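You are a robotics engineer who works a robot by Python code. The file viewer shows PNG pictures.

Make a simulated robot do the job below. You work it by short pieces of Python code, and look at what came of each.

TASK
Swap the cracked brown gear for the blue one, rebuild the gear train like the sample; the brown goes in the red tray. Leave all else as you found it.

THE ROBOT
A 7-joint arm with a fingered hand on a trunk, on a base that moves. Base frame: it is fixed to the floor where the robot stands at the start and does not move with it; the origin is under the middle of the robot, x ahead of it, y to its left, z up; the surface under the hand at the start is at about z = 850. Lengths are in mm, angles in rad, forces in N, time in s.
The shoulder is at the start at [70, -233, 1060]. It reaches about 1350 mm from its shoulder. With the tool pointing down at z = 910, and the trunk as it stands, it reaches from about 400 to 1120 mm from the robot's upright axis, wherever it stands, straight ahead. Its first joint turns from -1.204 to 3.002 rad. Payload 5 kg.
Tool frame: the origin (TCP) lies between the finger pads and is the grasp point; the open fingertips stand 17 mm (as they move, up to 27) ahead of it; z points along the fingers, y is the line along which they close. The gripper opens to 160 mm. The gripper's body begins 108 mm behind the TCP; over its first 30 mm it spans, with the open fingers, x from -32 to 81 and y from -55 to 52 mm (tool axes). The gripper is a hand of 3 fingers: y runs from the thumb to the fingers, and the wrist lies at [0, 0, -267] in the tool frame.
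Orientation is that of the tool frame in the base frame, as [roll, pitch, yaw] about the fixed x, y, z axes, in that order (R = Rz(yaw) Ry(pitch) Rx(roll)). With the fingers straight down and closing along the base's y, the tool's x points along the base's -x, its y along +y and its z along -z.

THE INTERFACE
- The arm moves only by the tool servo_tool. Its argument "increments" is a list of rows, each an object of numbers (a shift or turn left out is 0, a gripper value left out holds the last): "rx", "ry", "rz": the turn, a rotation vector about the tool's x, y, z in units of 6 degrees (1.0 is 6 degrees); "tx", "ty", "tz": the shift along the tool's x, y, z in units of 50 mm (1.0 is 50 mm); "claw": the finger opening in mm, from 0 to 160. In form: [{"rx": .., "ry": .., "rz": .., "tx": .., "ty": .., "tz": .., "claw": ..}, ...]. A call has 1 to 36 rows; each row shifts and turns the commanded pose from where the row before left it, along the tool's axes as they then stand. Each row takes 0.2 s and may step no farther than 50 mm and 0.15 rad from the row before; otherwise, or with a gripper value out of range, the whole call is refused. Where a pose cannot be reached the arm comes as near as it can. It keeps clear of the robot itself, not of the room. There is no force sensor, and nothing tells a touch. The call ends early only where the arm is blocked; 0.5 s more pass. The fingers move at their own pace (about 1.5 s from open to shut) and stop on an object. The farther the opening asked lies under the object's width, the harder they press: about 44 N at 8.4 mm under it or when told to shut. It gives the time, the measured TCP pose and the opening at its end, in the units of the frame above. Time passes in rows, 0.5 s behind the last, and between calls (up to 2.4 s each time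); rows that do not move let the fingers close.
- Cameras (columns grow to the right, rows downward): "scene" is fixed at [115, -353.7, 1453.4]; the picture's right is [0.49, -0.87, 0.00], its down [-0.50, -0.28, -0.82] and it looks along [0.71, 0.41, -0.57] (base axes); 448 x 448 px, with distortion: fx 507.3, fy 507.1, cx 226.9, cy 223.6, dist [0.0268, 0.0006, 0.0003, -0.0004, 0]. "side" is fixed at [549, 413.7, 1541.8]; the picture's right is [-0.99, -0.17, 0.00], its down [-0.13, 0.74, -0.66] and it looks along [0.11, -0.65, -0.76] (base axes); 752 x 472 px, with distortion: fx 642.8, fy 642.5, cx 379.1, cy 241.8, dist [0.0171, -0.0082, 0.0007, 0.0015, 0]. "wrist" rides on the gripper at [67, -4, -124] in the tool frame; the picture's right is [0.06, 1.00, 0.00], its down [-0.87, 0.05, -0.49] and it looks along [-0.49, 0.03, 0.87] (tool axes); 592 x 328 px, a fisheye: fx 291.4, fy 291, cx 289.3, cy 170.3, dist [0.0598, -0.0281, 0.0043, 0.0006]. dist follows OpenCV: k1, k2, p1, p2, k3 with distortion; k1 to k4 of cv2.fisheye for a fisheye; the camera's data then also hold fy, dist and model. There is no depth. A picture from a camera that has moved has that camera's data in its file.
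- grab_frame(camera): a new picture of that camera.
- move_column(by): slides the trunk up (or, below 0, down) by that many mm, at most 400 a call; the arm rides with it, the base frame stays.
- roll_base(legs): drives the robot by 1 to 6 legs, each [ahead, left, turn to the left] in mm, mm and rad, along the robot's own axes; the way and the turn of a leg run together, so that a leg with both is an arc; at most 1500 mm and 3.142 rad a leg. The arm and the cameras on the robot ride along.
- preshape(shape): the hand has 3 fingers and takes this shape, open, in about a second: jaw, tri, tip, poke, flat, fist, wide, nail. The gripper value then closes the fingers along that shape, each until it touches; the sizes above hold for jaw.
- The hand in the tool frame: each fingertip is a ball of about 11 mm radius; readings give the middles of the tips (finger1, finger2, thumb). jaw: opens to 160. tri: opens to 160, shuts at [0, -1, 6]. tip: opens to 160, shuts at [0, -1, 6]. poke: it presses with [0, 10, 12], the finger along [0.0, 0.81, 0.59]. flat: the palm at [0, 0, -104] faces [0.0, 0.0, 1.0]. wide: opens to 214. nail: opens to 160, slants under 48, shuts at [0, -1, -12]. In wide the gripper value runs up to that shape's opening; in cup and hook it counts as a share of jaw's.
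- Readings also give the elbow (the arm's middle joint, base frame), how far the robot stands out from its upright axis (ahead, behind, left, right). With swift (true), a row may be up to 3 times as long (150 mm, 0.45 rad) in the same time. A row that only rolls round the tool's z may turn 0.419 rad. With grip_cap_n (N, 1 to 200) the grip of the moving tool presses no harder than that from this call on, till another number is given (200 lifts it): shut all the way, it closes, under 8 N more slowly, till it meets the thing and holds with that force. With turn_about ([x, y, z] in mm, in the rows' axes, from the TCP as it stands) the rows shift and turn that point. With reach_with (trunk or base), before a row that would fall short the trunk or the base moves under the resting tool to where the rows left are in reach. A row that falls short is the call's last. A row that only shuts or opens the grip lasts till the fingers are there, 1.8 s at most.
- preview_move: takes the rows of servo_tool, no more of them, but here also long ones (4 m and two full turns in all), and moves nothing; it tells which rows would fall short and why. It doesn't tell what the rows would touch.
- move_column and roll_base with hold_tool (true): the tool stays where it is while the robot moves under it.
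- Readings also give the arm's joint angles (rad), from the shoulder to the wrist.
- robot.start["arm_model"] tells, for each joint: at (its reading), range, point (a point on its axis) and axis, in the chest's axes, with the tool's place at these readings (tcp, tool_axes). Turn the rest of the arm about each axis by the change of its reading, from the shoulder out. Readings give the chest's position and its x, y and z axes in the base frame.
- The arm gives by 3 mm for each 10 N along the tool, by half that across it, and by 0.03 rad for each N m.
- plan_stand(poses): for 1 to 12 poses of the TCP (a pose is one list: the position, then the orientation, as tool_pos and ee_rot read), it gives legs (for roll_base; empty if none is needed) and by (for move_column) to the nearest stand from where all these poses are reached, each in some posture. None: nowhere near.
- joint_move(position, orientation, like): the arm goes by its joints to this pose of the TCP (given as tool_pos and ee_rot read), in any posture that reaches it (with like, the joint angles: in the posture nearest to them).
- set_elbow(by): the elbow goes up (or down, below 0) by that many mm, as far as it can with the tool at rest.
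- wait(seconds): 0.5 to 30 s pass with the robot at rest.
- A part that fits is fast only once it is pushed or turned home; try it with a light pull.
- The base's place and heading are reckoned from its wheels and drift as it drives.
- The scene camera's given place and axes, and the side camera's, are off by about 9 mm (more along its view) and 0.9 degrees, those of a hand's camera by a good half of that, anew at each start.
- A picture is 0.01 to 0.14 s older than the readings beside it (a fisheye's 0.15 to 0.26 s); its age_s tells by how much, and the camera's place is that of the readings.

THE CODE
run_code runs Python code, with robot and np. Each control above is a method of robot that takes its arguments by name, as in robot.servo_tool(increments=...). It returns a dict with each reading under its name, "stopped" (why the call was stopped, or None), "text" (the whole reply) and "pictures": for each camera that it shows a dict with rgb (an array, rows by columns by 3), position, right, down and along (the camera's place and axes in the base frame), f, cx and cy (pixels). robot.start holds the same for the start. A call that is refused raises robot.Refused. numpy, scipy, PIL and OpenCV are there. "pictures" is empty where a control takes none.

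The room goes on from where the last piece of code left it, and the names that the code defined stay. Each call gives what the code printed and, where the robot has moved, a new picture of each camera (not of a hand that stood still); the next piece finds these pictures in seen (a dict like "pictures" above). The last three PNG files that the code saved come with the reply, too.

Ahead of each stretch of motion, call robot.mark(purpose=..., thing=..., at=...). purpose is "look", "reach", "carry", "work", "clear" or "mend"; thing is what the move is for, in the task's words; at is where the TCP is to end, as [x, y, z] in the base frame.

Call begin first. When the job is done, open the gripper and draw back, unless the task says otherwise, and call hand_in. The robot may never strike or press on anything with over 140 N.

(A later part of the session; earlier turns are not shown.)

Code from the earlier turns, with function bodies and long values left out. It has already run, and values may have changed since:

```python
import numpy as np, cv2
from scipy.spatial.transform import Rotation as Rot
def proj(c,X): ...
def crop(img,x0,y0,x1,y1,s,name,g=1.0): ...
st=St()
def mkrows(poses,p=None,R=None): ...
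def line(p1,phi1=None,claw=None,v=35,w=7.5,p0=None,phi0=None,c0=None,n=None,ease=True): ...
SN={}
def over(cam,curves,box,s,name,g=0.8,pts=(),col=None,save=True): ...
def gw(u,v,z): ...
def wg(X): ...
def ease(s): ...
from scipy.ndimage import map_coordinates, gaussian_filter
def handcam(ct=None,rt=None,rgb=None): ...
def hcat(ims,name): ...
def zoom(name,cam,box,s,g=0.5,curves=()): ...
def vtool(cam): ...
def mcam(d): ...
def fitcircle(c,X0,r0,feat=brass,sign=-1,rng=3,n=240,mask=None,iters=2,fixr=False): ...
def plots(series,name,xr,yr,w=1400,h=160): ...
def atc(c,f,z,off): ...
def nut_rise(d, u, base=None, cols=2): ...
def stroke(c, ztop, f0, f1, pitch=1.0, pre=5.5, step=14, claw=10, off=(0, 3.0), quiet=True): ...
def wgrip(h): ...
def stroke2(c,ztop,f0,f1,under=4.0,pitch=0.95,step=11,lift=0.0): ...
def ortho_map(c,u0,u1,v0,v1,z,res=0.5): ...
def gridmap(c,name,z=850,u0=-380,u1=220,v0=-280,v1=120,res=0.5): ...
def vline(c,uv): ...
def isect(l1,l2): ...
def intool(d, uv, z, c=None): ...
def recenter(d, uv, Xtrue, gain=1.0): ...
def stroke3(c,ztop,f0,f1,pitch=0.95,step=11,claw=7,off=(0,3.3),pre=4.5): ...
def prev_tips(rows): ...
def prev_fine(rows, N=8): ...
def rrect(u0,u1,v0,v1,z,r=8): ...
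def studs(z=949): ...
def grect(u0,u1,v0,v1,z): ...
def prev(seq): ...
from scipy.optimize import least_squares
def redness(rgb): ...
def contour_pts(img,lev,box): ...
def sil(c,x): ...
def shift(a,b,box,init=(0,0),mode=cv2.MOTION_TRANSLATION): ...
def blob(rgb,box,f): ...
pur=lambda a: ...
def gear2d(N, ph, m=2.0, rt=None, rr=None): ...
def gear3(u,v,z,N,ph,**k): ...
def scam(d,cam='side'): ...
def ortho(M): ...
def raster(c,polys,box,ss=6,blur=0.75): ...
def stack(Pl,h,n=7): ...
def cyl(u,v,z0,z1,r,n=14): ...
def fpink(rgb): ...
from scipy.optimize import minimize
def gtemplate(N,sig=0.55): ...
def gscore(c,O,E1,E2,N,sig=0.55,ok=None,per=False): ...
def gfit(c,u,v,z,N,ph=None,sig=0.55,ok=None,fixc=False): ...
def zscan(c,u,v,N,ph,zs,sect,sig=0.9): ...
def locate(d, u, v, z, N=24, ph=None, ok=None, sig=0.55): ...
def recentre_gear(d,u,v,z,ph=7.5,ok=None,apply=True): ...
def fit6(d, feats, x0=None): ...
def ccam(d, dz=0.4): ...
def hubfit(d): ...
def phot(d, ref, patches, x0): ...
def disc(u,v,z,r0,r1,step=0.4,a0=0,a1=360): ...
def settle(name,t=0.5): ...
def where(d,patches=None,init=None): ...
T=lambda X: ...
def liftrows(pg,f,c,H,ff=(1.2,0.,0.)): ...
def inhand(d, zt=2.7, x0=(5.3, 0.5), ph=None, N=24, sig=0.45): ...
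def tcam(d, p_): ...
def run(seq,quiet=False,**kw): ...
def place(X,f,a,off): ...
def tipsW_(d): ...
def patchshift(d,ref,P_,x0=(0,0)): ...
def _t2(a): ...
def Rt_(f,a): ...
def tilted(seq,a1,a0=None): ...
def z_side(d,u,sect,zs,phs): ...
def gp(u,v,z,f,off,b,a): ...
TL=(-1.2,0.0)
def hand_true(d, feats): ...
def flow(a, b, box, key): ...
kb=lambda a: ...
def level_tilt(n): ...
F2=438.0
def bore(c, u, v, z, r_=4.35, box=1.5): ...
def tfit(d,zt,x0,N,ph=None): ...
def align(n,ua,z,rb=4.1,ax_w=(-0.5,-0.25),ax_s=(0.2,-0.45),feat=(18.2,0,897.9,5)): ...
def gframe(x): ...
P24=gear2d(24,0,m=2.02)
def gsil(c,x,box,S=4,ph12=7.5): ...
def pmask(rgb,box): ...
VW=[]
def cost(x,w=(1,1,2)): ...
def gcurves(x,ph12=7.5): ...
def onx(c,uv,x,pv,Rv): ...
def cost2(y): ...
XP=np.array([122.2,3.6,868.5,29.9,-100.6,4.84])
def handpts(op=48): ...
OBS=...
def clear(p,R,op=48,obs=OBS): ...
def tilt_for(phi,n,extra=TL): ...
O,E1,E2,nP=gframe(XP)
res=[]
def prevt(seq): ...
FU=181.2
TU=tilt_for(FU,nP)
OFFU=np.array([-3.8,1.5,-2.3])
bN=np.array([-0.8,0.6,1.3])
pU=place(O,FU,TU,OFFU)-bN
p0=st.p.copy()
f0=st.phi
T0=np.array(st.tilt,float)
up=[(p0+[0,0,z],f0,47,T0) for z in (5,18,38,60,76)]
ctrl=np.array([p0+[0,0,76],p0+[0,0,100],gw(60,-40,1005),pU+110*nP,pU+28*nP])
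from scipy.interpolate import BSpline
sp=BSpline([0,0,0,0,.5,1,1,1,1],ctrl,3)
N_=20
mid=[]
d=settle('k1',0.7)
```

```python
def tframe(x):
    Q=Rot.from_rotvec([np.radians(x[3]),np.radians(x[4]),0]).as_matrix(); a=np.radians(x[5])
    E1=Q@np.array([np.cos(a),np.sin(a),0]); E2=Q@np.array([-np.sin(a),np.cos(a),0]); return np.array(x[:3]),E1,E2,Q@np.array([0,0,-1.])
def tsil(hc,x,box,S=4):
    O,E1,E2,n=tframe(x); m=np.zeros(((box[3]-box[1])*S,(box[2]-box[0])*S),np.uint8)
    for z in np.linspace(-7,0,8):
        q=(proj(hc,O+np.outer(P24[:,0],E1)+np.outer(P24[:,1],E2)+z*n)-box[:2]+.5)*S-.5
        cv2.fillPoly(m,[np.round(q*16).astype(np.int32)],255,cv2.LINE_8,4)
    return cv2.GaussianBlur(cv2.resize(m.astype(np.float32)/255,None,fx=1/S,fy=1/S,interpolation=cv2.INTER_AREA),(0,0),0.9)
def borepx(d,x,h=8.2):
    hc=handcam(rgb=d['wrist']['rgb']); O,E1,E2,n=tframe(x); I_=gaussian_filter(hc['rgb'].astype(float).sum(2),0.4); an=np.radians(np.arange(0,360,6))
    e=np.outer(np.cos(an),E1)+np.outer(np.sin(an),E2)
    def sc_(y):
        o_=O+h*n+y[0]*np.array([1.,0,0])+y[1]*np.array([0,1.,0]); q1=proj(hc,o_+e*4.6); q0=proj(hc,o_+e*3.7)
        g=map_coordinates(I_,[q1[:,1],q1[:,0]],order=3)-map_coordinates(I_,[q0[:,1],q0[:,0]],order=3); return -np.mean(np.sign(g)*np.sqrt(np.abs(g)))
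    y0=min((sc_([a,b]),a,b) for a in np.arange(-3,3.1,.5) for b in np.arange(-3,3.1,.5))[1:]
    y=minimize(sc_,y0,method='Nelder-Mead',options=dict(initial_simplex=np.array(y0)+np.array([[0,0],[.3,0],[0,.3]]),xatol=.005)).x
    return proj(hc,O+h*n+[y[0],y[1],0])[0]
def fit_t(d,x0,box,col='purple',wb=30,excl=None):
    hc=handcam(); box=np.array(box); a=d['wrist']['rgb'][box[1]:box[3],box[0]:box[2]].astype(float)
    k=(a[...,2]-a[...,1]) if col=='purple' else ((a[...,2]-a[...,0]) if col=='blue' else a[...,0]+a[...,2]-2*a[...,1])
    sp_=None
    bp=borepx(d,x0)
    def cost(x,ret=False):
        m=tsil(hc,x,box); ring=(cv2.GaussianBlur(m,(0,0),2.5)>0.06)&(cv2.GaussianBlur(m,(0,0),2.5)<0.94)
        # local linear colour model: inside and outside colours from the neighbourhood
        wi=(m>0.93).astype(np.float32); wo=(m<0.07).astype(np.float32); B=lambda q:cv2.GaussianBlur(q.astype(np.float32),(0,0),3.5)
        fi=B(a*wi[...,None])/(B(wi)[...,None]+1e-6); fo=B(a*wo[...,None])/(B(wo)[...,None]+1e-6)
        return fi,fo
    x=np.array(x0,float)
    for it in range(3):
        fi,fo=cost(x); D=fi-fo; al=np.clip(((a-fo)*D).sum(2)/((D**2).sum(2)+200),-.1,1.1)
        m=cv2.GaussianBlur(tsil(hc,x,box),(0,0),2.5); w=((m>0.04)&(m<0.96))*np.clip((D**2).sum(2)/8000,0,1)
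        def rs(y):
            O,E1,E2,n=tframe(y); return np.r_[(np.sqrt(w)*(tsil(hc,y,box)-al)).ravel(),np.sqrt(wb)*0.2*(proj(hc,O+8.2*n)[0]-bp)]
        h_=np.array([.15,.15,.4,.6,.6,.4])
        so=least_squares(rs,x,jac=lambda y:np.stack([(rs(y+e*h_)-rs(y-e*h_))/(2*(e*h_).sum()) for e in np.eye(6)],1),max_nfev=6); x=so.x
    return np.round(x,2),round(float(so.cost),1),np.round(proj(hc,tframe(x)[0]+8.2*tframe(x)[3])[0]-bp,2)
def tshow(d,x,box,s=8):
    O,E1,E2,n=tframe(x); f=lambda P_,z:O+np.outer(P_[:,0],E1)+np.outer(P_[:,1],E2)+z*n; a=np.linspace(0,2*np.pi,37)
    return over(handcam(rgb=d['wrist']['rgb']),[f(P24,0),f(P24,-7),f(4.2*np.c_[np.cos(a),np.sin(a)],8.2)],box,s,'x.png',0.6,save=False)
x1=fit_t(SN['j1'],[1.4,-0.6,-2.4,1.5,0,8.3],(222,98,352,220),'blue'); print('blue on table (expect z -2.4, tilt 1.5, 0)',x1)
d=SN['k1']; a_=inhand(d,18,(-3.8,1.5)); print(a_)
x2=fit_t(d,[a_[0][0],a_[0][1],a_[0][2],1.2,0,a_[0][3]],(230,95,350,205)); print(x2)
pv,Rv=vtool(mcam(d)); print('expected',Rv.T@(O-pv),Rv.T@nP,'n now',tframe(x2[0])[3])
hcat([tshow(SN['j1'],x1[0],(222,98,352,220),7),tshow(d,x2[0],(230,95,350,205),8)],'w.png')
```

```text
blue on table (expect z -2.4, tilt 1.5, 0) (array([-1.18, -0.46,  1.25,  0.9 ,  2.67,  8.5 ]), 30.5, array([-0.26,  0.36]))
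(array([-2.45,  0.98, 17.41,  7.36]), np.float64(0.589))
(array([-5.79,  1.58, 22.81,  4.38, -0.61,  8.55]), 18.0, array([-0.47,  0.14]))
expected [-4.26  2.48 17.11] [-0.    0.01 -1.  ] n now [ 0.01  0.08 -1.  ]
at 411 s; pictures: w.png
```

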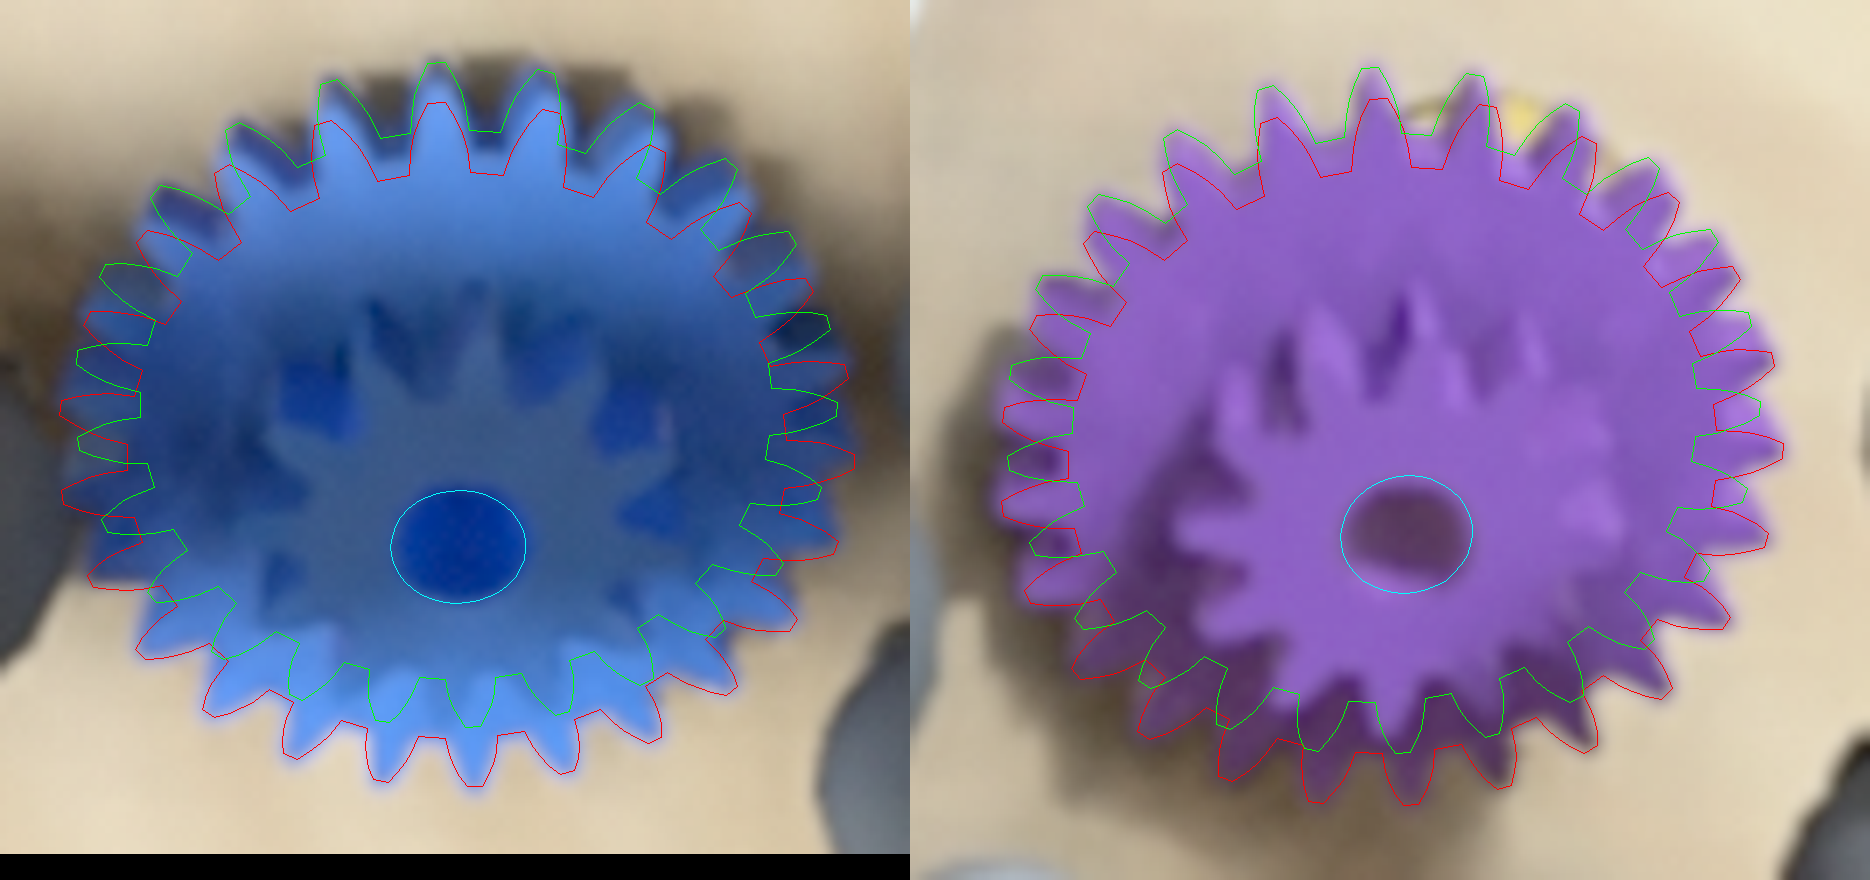

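```python
hcat([zoom(n,'side',(215,388,275,443),8,0.7) for n in ('h1','i3','k0','k1')],'s.png')
P24=gear2d(24,0,m=2.0)
def viewfit(views,x0,ws):
    MKs=[pmask(c['rgb'],b) for c,b in views]
    nW=sum(1 for c,b in views if c['rgb'].shape[1]==592)
    def rs(y):
        x=y[:6]; out=[]; j=0
        for (c,b),m,wi in zip(views,MKs,ws):
            c=dict(c)
            if c['rgb'].shape[1]==592: c['position']=c['position']+y[6+3*j:9+3*j]; j+=1
            out.append(np.sqrt(wi)*(gsil(c,x,b)-m).ravel())
        s=np.radians(x[3]); out.append([4*(x[2]-7*np.cos(s)-26.0*np.sin(s)-849.4)]); out.append(1.0*y[6:])
        return np.concatenate(out)
    y=np.r_[x0,np.zeros(3*nW)]; h_=np.r_[.2,.2,.2,.6,1.,.4,np.full(3*nW,.25)]
    so=least_squares(rs,y,jac=lambda y:np.stack([(rs(y+e*h_)-rs(y-e*h_))/(2*(e*h_).sum()) for e in np.eye(len(y))],1),max_nfev=10)
    return np.round(so.x,2),round(so.cost,1)
v1=(mcam(SN['k1']),np.array((230,95,350,205)))
print('k1 only',viewfit([v1],XP,[1]))
print('old',viewfit(VW,XP,[1,1,2]))
print('k1+side',viewfit([v1,VW[2]],XP,[1,2]))
ya=viewfit([v1]+VW,XP,[1,1,1,2]); print('all',ya)
```

```text
k1 only (array([122.25,   4.42, 868.25,  29.65, -88.53,   6.08,   0.06,   0.48,
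         2.44]), np.float64(33.2))
old (array([122.29,   3.45, 868.01,  29.27, -99.4 ,   4.98,   0.67,   1.  ,
         1.81,   0.86,   0.4 ,   2.3 ]), np.float64(68.5))
k1+side (array([122.48,   3.42, 867.89,  28.98, -93.17,   5.72,   1.17,   0.11,
         2.7 ]), np.float64(54.6))
all (array([122.25,   3.39, 867.83,  28.97, -97.72,   5.24,   1.18,  -0.04,
         2.82,   0.76,   1.03,   1.95,   0.95,   0.42,   2.54]), np.float64(121.5))
at 411 s; pictures: s.png
```

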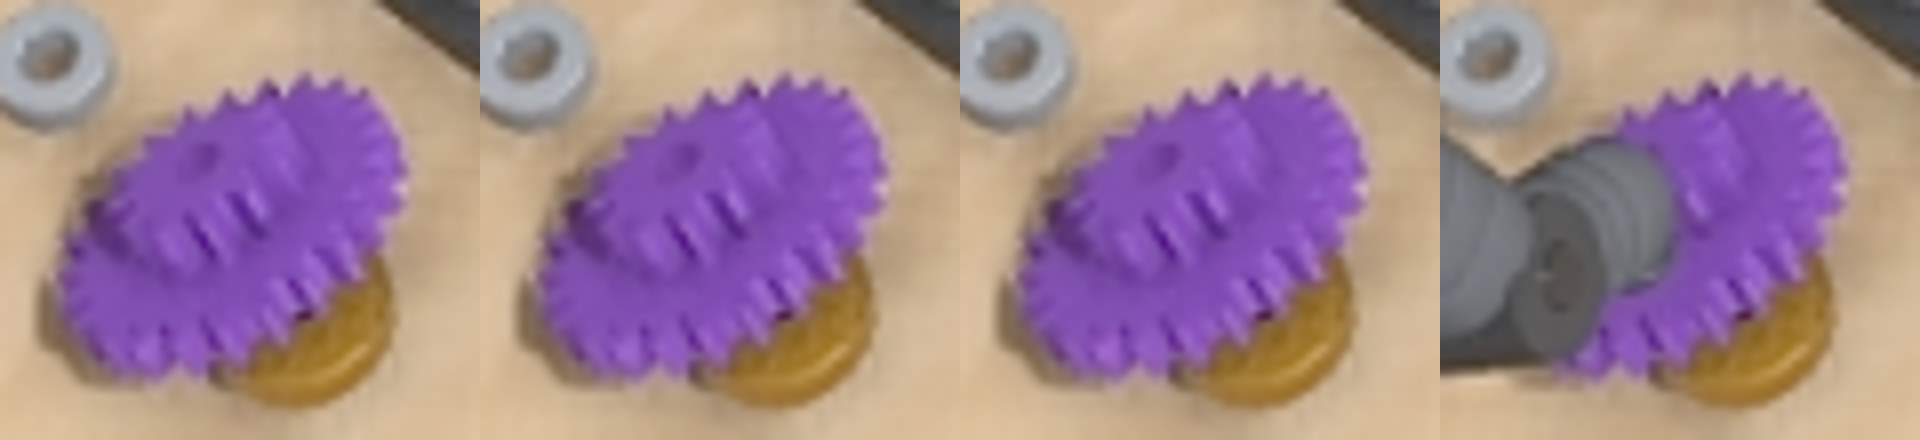

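```python
XP=np.array([122.3,3.5,868.0,29.3,-95.5,5.4]); O,E1,E2,nP=gframe(XP)
def seen_centre(d,O,E1,E2,n,sig=0.45):
    # lateral place of a wheel of known attitude and height, as the wrist camera sees it
    c=mcam(d)
    def sc_(x):
        a=np.radians(x[2]); return gscore(c,O+x[0]*E1+x[1]*E2,np.cos(a)*E1+np.sin(a)*E2,-np.sin(a)*E1+np.cos(a)*E2,24,sig)
    x0=np.array(max((sc_([a,b,0]),a,b,0) for a in (-2,-1,0,1,2) for b in (-2,-1,0,1,2))[1:],float)
    o_=minimize(lambda x:-sc_(x),x0,method='Nelder-Mead',options=dict(initial_simplex=np.vstack([x0,x0+np.diag([.5,.5,1.5])]),xatol=0.01,fatol=1e-5))
    X=O+o_.x[0]*E1+o_.x[1]*E2; pv,Rv=vtool(c); return X,np.round(Rv.T@(X-pv),2),round(o_.x[2],1),round(-o_.fun,2),pv
X,T_,dph,s_,pv=seen_centre(SN['k1'],O,E1,E2,nP); print(wg(X),T_,dph,s_,pv-st.p)
bN=(pv-st.p)+(O-X); print(bN)
FU=181.2; TU=tilt_for(FU,nP,(-1.0,0)); OFFU=np.array([-3.3,1.6,-2.3]); pU=place(O,FU,TU,OFFU)-bN
cl=clear(pU+bN,Rt_(FU,TU),48); print({k:round(float(v),1) for k,v in sorted(cl.items(),key=lambda t:t[1])[:4]})
r=run(tilted(line(pU+4.5*nP,FU,None,n=4),TU))
d=settle('k2',0.6)
X,T_,dph,s_,pv=seen_centre(d,O,E1,E2,nP); print(wg(X),T_,dph,s_,pv-st.p,inhand(d,2.2,(-3.3,1.6)))
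x2=fit_t(d,[T_[0],T_[1],T_[2],1.2,0,7.5],(222,98,352,220)); print(x2)
crop(d['wrist']['rgb'],130,30,450,280,5,'w.png',0.6)
crop(d['side']['rgb'],170,310,330,460,7,'s.png',0.7)
```

```text
[120.22   4.51 868.45] [-2.59  1.11 17.39] 0.6 0.61 [-1.51 -0.47  0.6 ]
[0.33 0.93 0.15]
{'plate': 0.7, 'pillarA': 1.3, 'table': 6.7, 'studA': 8.3}
t 411.9 stop None pos [756.8, 123.0, 870.7] d [-1.54 -1.6   0.  ] rot err(deg) [-0.32 -0.27  0.03] w 48.8
   tips [[14.5, 35.2, -10.6], [-14.7, 33.8, -12.3], [-0.5, -34.6, -14.2]] q [1.963, 0.183, -1.946, 1.379, -1.196, 0.929, 1.253]
t 412.5 stop None pos [756.6, 123.5, 870.5] d [-1.74 -1.1  -0.2 ] rot err(deg) [-0.43 -0.28  0.14] w 48.8
   tips [[14.5, 35.2, -10.6], [-14.7, 33.8, -12.3], [-0.5, -34.6, -14.2]] q [1.963, 0.18, -1.948, 1.377, -1.197, 0.93, 1.251]
[119.93   3.71 867.99] [-3.7   2.15  3.16] 0.5 0.56 [-0.88 -1.91  0.93] (array([-3.84,  2.13,  3.42,  7.12]), np.float64(0.547))
(array([-6.32,  2.5 ,  6.88,  1.83, -1.03,  7.92]), 19.9, array([-0.47,  0.26]))
at 412 s; pictures: scene, wrist, side, w.png, s.png
```

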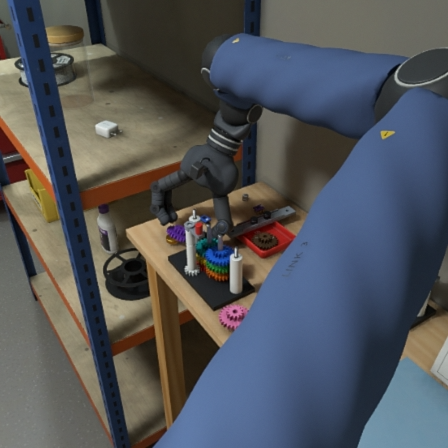

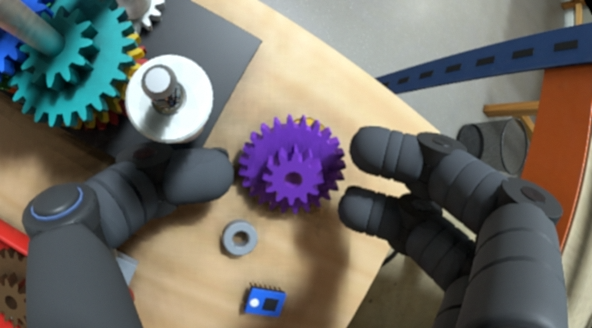

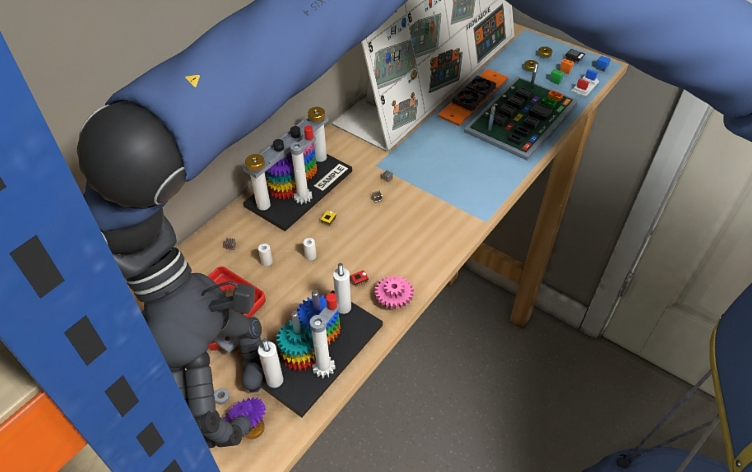

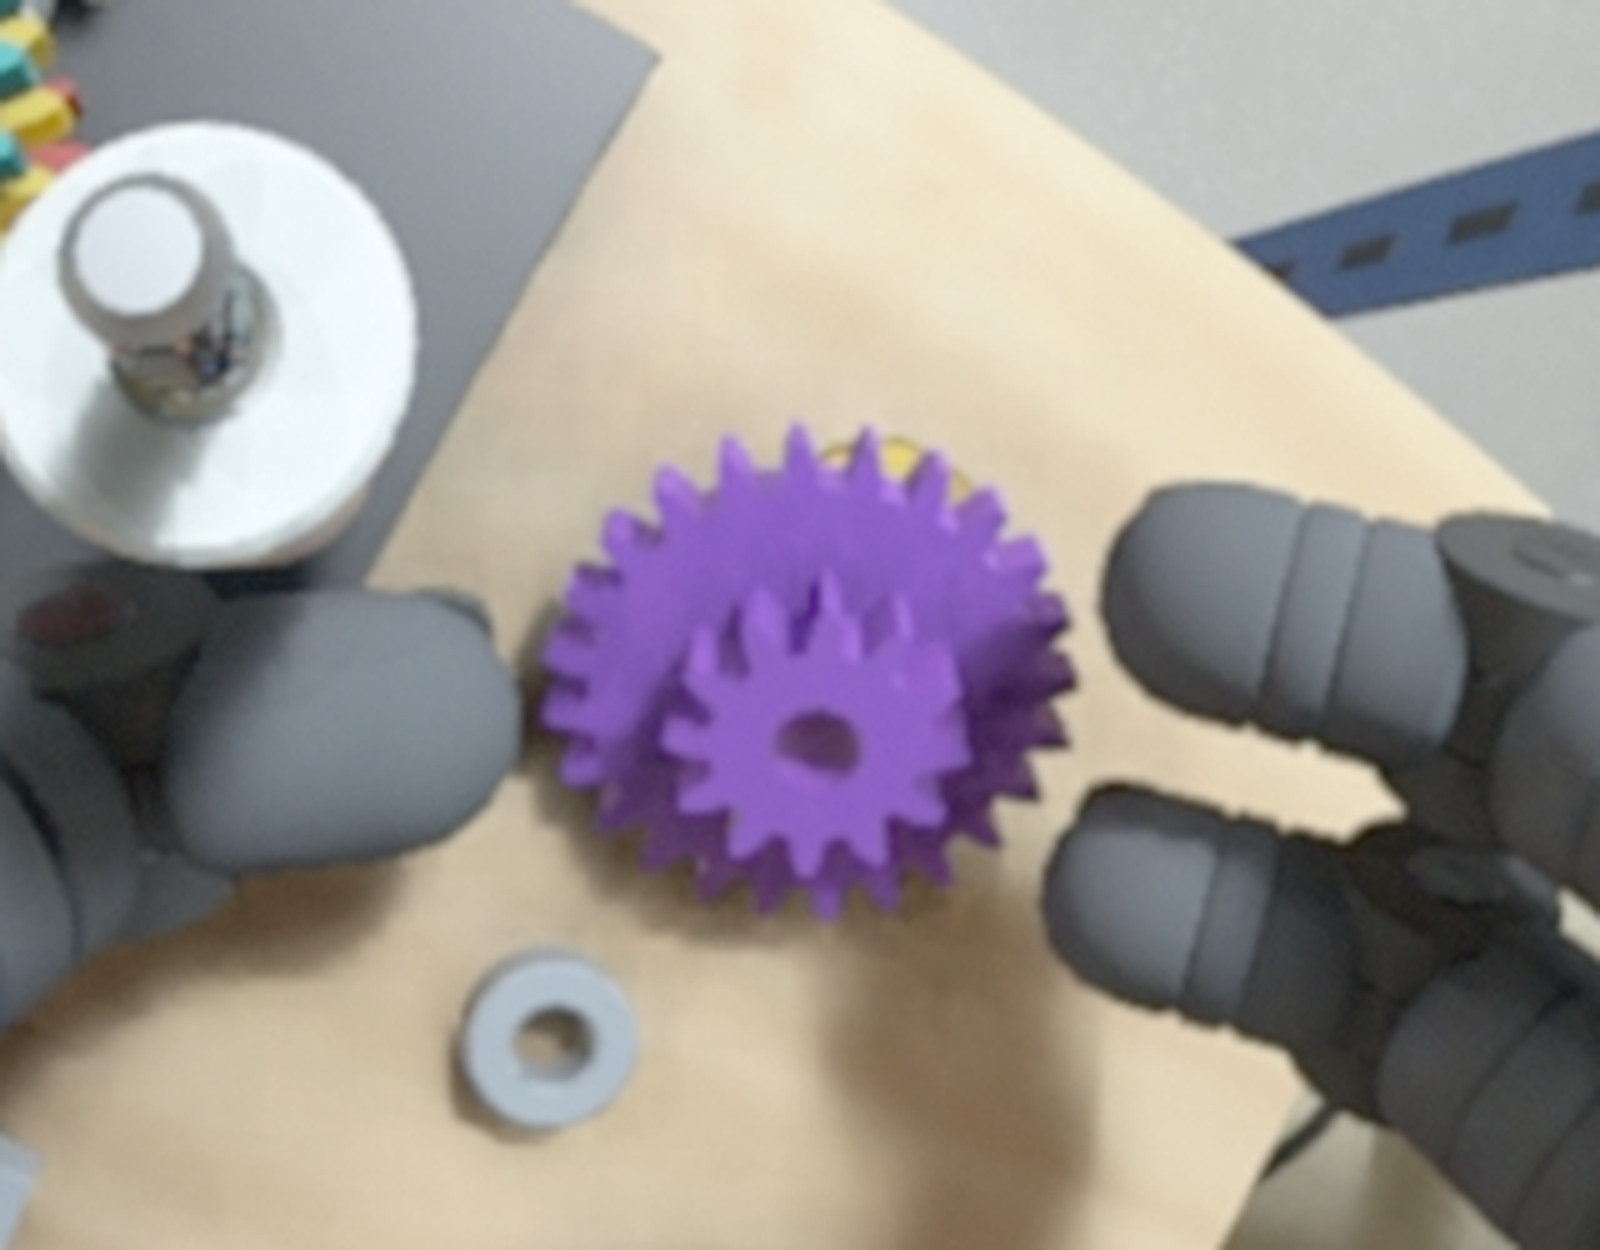

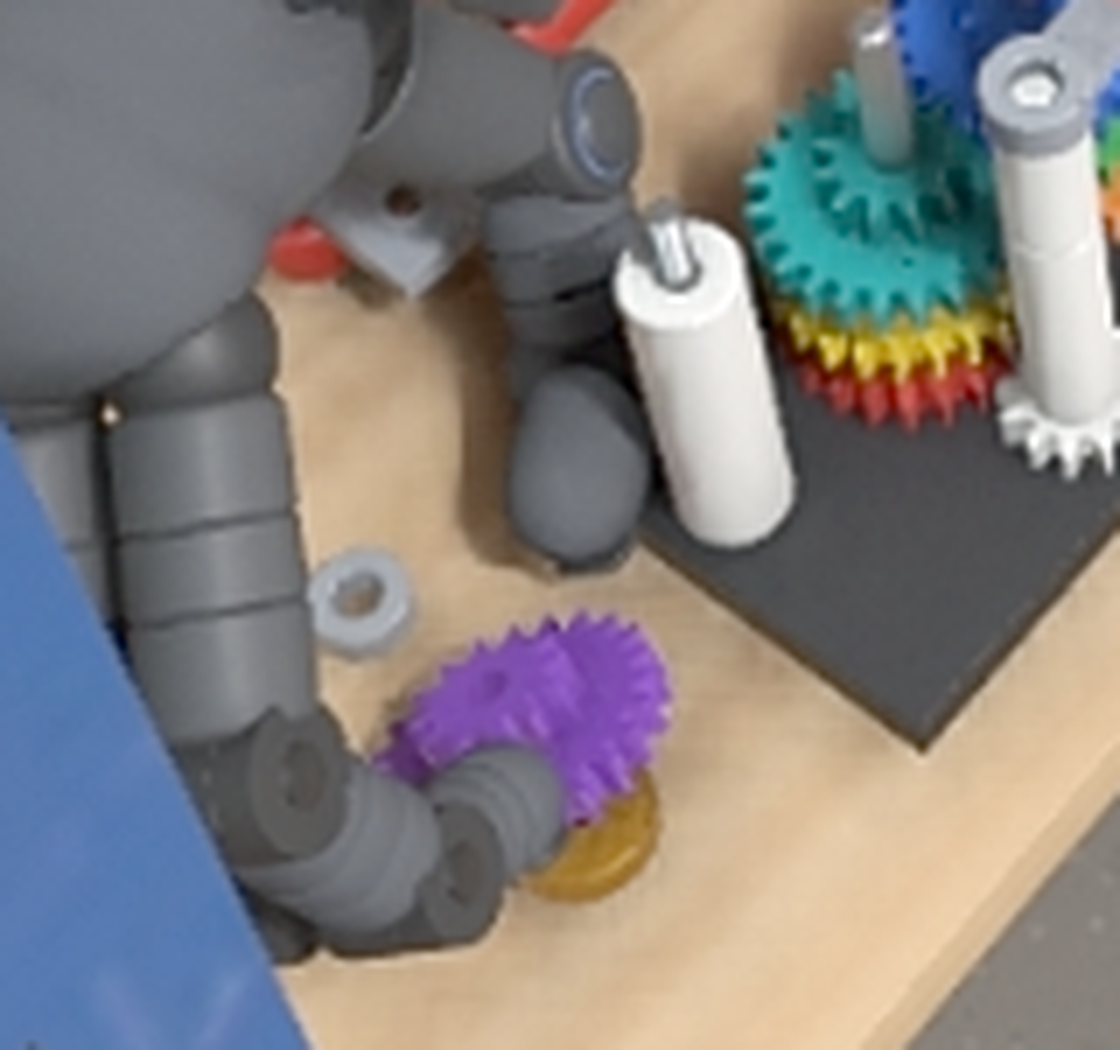

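```python
pg=st.p-5.4*nP
r=run(line(pg,FU,None,n=3))
d=settle('k3',0.6)
X,T_,dph,s_,pv=seen_centre(d,O,E1,E2,nP); print(wg(X),T_,dph,s_,pv-st.p,inhand(d,-2,(-3.3,1.6),7.2))
x2=fit_t(d,[T_[0],T_[1],T_[2],1.2,0,7.5],(222,98,352,225)); print(x2)
print('blue ref',fit_t(SN['j1'],[1.4,-0.6,-2.4,1.5,0,8.3],(222,98,352,220),'blue'))
crop(d['wrist']['rgb'],130,30,450,280,5,'w.png',0.6)
crop(d['side']['rgb'],170,310,330,460,7,'s.png',0.7)
```

```text
t 413.2 stop None pos [756.5, 123.9, 870.7] d [ 0.36 -2.1   4.7 ] rot err(deg) [-1.04 -0.5   0.36] w 48.4
   tips [[14.5, 35.2, -10.6], [-14.7, 33.8, -12.3], [-0.9, -36.5, -13.5]] q [1.967, 0.173, -1.953, 1.375, -1.203, 0.93, 1.248]
t 413.8 stop None pos [756.5, 124.0, 870.4] d [ 0.36 -2.    4.4 ] rot err(deg) [-1.25 -0.46  0.16] w 48.4
   tips [[14.5, 35.2, -10.6], [-14.7, 33.8, -12.3], [-0.9, -36.5, -13.5]] q [1.969, 0.168, -1.955, 1.374, -1.204, 0.93, 1.248]
[118.32   3.06 867.54] [-3.54  1.75  0.95] 0.6 0.53 [ 0.42 -4.03  3.33] (array([-4.09,  1.84,  1.93,  7.26]), np.float64(0.532))
(array([-6.45,  2.14,  5.19,  0.86, -1.47,  7.73]), 23.2, array([-0.8,  0.1]))
blue ref (array([-0.4 , -0.5 , -0.05,  1.02,  2.4 ,  8.51]), 31.3, array([-0.2 ,  0.27]))
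at 414 s; pictures: scene, wrist, side, w.png, s.png
```

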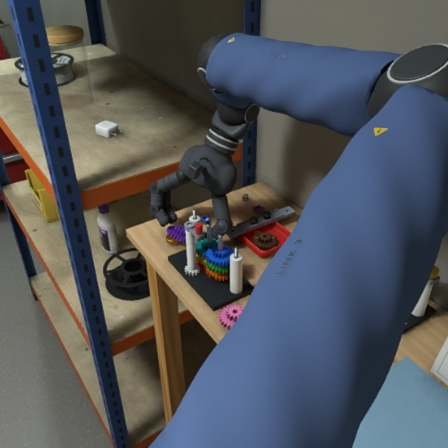

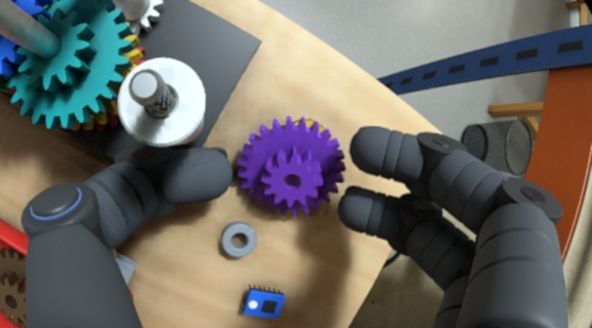

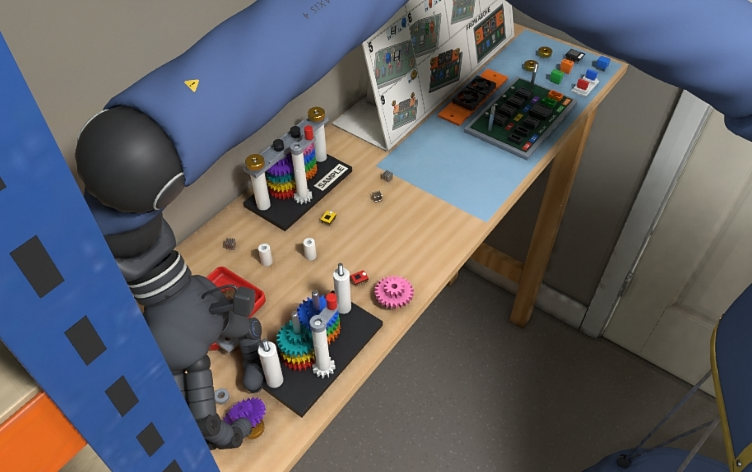

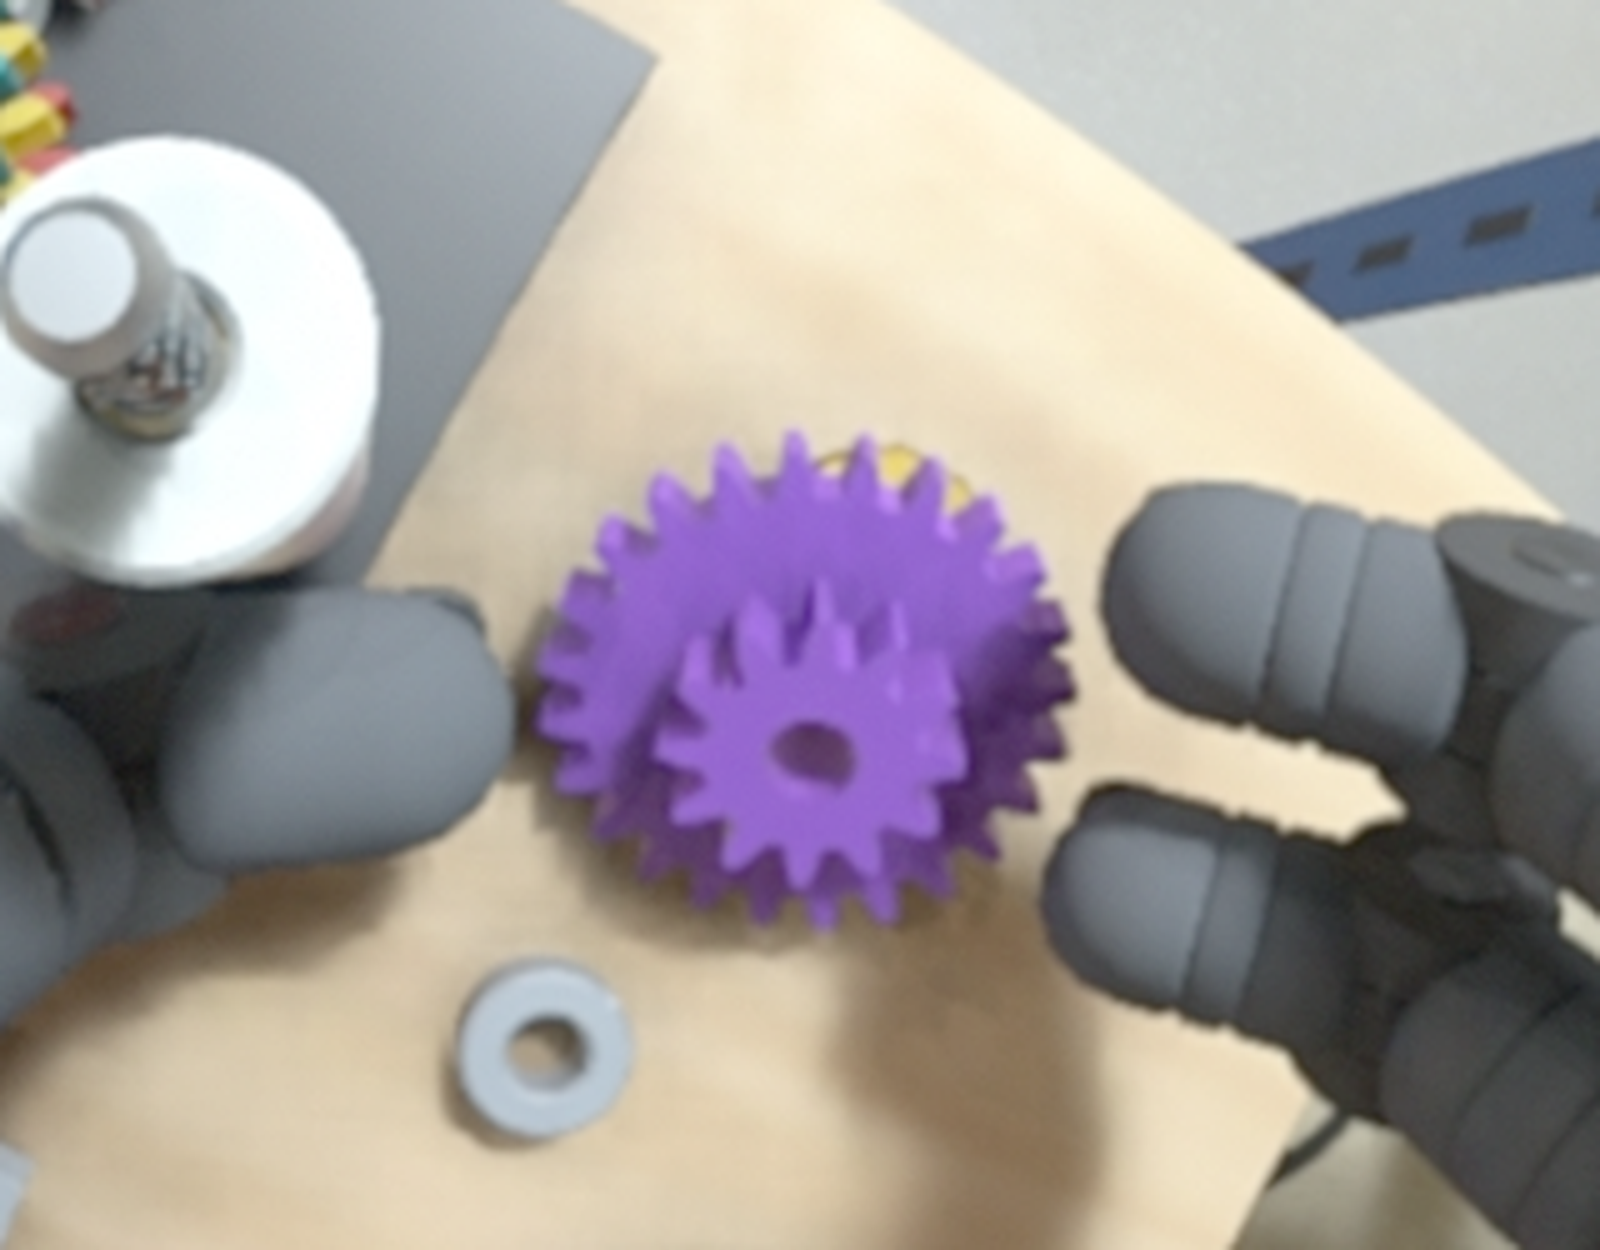

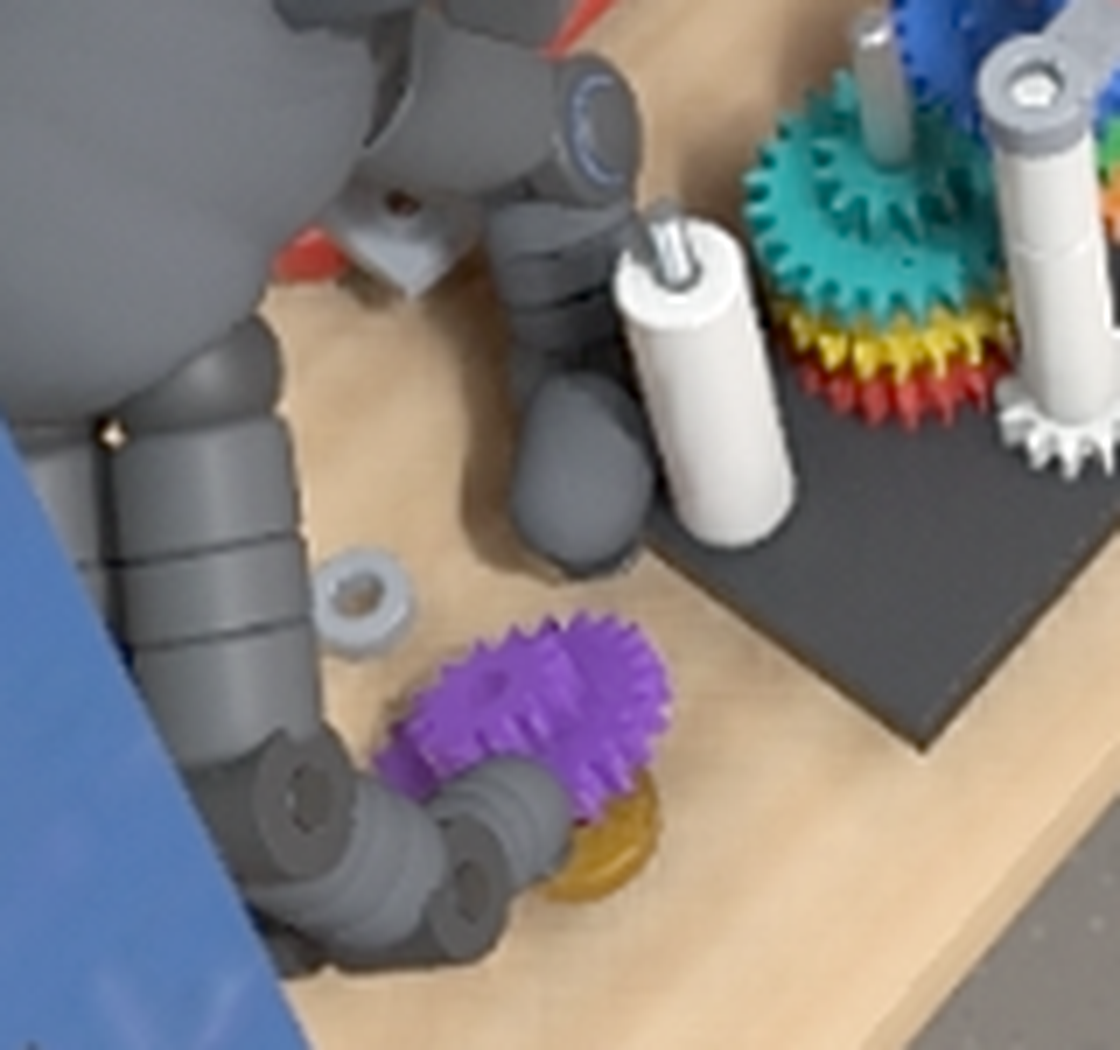

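```python
OBS.pop('plate',None)
def clear2(p,R,op=48):
    out=clear(p,R,op); S=handpts(op); X=wg(p+S[:,:3]@R.T)
    q=np.stack([np.abs(X[:,0])-79.7,np.abs(X[:,1]-10.5)-42,X[:,2]-855.5],1); dd=np.linalg.norm(np.maximum(q,0),axis=1)+np.minimum(q.max(1),0)-S[:,3]
    out['plate']=dd.min(); out['_i']=100+dd.argmin(); return out
d=SN['k3']; pv,Rv=vtool(mcam(d)); pt=pv+(O-X); cl=clear2(pt,Rv); print({k:round(float(v),1) for k,v in sorted(cl.items(),key=lambda t:t[1])[:5]},cl['_i'])
S=handpts(48); print(np.round(wg(pt+S[[0,4,7,10,15],:3]@Rv.T),1))
res=[]
for th in range(-170,-130,3):
    for xo in (-6,-4,-2,0,2,4):
        for op in (44,):
            f=th+333.2; a=tilt_for(f,nP,(-0.5,0)); R_=Rt_(f,a); p_=O-R_@np.array([xo,1.6,-1.8]); cl=clear2(p_,R_,op)
            res.append((round(min(cl.values()),1),th,xo,{k:round(float(v),1) for k,v in sorted(cl.items(),key=lambda t:t[1])[:4]}))
for r_ in sorted(res,key=lambda t:-t[0])[:8]: print(r_)
```

```text
{'pillarA': 2.6, 'plate': 5.0, 'studA': 9.6, 'table': 11.0, 'bridgeend': 15.4} 107
[[ 87.8 -15.2 871.8]
 [ 76.6 -22.7 873.1]
 [ 68.1 -28.4 874. ]
 [ 63.9 -35.3 882.4]
 [ 53.3 -52.6 903.4]]
(np.float64(2.0), -155, 0, {'plate': 2.0, 'pillarA': 2.3, 'table': 8.0, 'studA': 9.3})
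(np.float64(1.8), -158, 2, {'pillarA': 1.8, 'plate': 2.2, 'table': 7.9, 'studA': 8.8})
(np.float64(1.6), -152, -2, {'plate': 1.6, 'pillarA': 2.9, 'table': 7.6, 'studA': 9.9})
(np.float64(1.5), -149, -6, {'pillarA': 1.5, 'plate': 1.9, 'table': 7.9, 'studA': 8.5})
(np.float64(1.3), -158, 4, {'plate': 1.3, 'pillarA': 3.6, 'table': 7.0, 'studA': 10.6})
(np.float64(1.2), -161, 4, {'pillarA': 1.2, 'plate': 2.3, 'table': 7.8, 'studA': 8.2})
(np.float64(1.2), -155, 2, {'plate': 1.2, 'pillarA': 4.2, 'table': 7.2, 'studA': 11.2})
(np.float64(1.1), -152, -4, {'pillarA': 1.1, 'plate': 2.4, 'studA': 8.1, 'table': 8.4})
at 414 s; pictures: none, as the robot has not moved
```

```python
TU2=TU+np.array([4.0,0.])
r=run(tilted([(pg+0.5*nP,FU,None),(pg+0.2*nP,FU,None),(pg,FU,None)],TU2))
d=settle('k4',0.6)
X,T_,dph,s_,pv=seen_centre(d,O,E1,E2,nP); print(wg(X),T_,dph,s_,pv-st.p,inhand(d,-2,(-3.3,1.6),7.2))
x2=fit_t(d,[T_[0],T_[1],T_[2],-2,0,7.5],(222,98,352,225)); print(x2)
crop(d['wrist']['rgb'],130,30,450,280,5,'w.png',0.6)
crop(d['side']['rgb'],170,310,330,460,7,'s.png',0.7)
```

```text
t 414.8 stop None pos [755.6, 124.9, 868.0] d [-0.54 -1.1   2.  ] rot err(deg) [-0.35 -0.37  0.21] w 48.4
   tips [[14.5, 35.2, -10.6], [-14.7, 33.8, -12.3], [0.2, -35.8, -12.3]] q [1.988, 0.129, -1.99, 1.351, -1.236, 0.948, 1.223]
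t 415.4 stop None pos [755.5, 124.8, 868.2] d [-0.64 -1.2   2.2 ] rot err(deg) [-0.24 -0.42  0.27] w 48.4
   tips [[14.5, 35.2, -10.6], [-14.7, 33.8, -12.3], [0.2, -35.8, -12.3]] q [1.988, 0.129, -1.99, 1.351, -1.236, 0.948, 1.223]
[122.81   3.24 867.88] [-4.62  2.01  0.34] 0.5 0.49 [ 1.07 -0.11  3.61] (array([-4.07,  2.2 , -0.25,  7.79]), np.float64(0.474))
(array([-6.42,  2.25,  2.81, -2.72, -1.61,  7.2 ]), 23.4, array([-0.65,  0.02]))
at 415 s; pictures: scene, wrist, side, w.png, s.png
```

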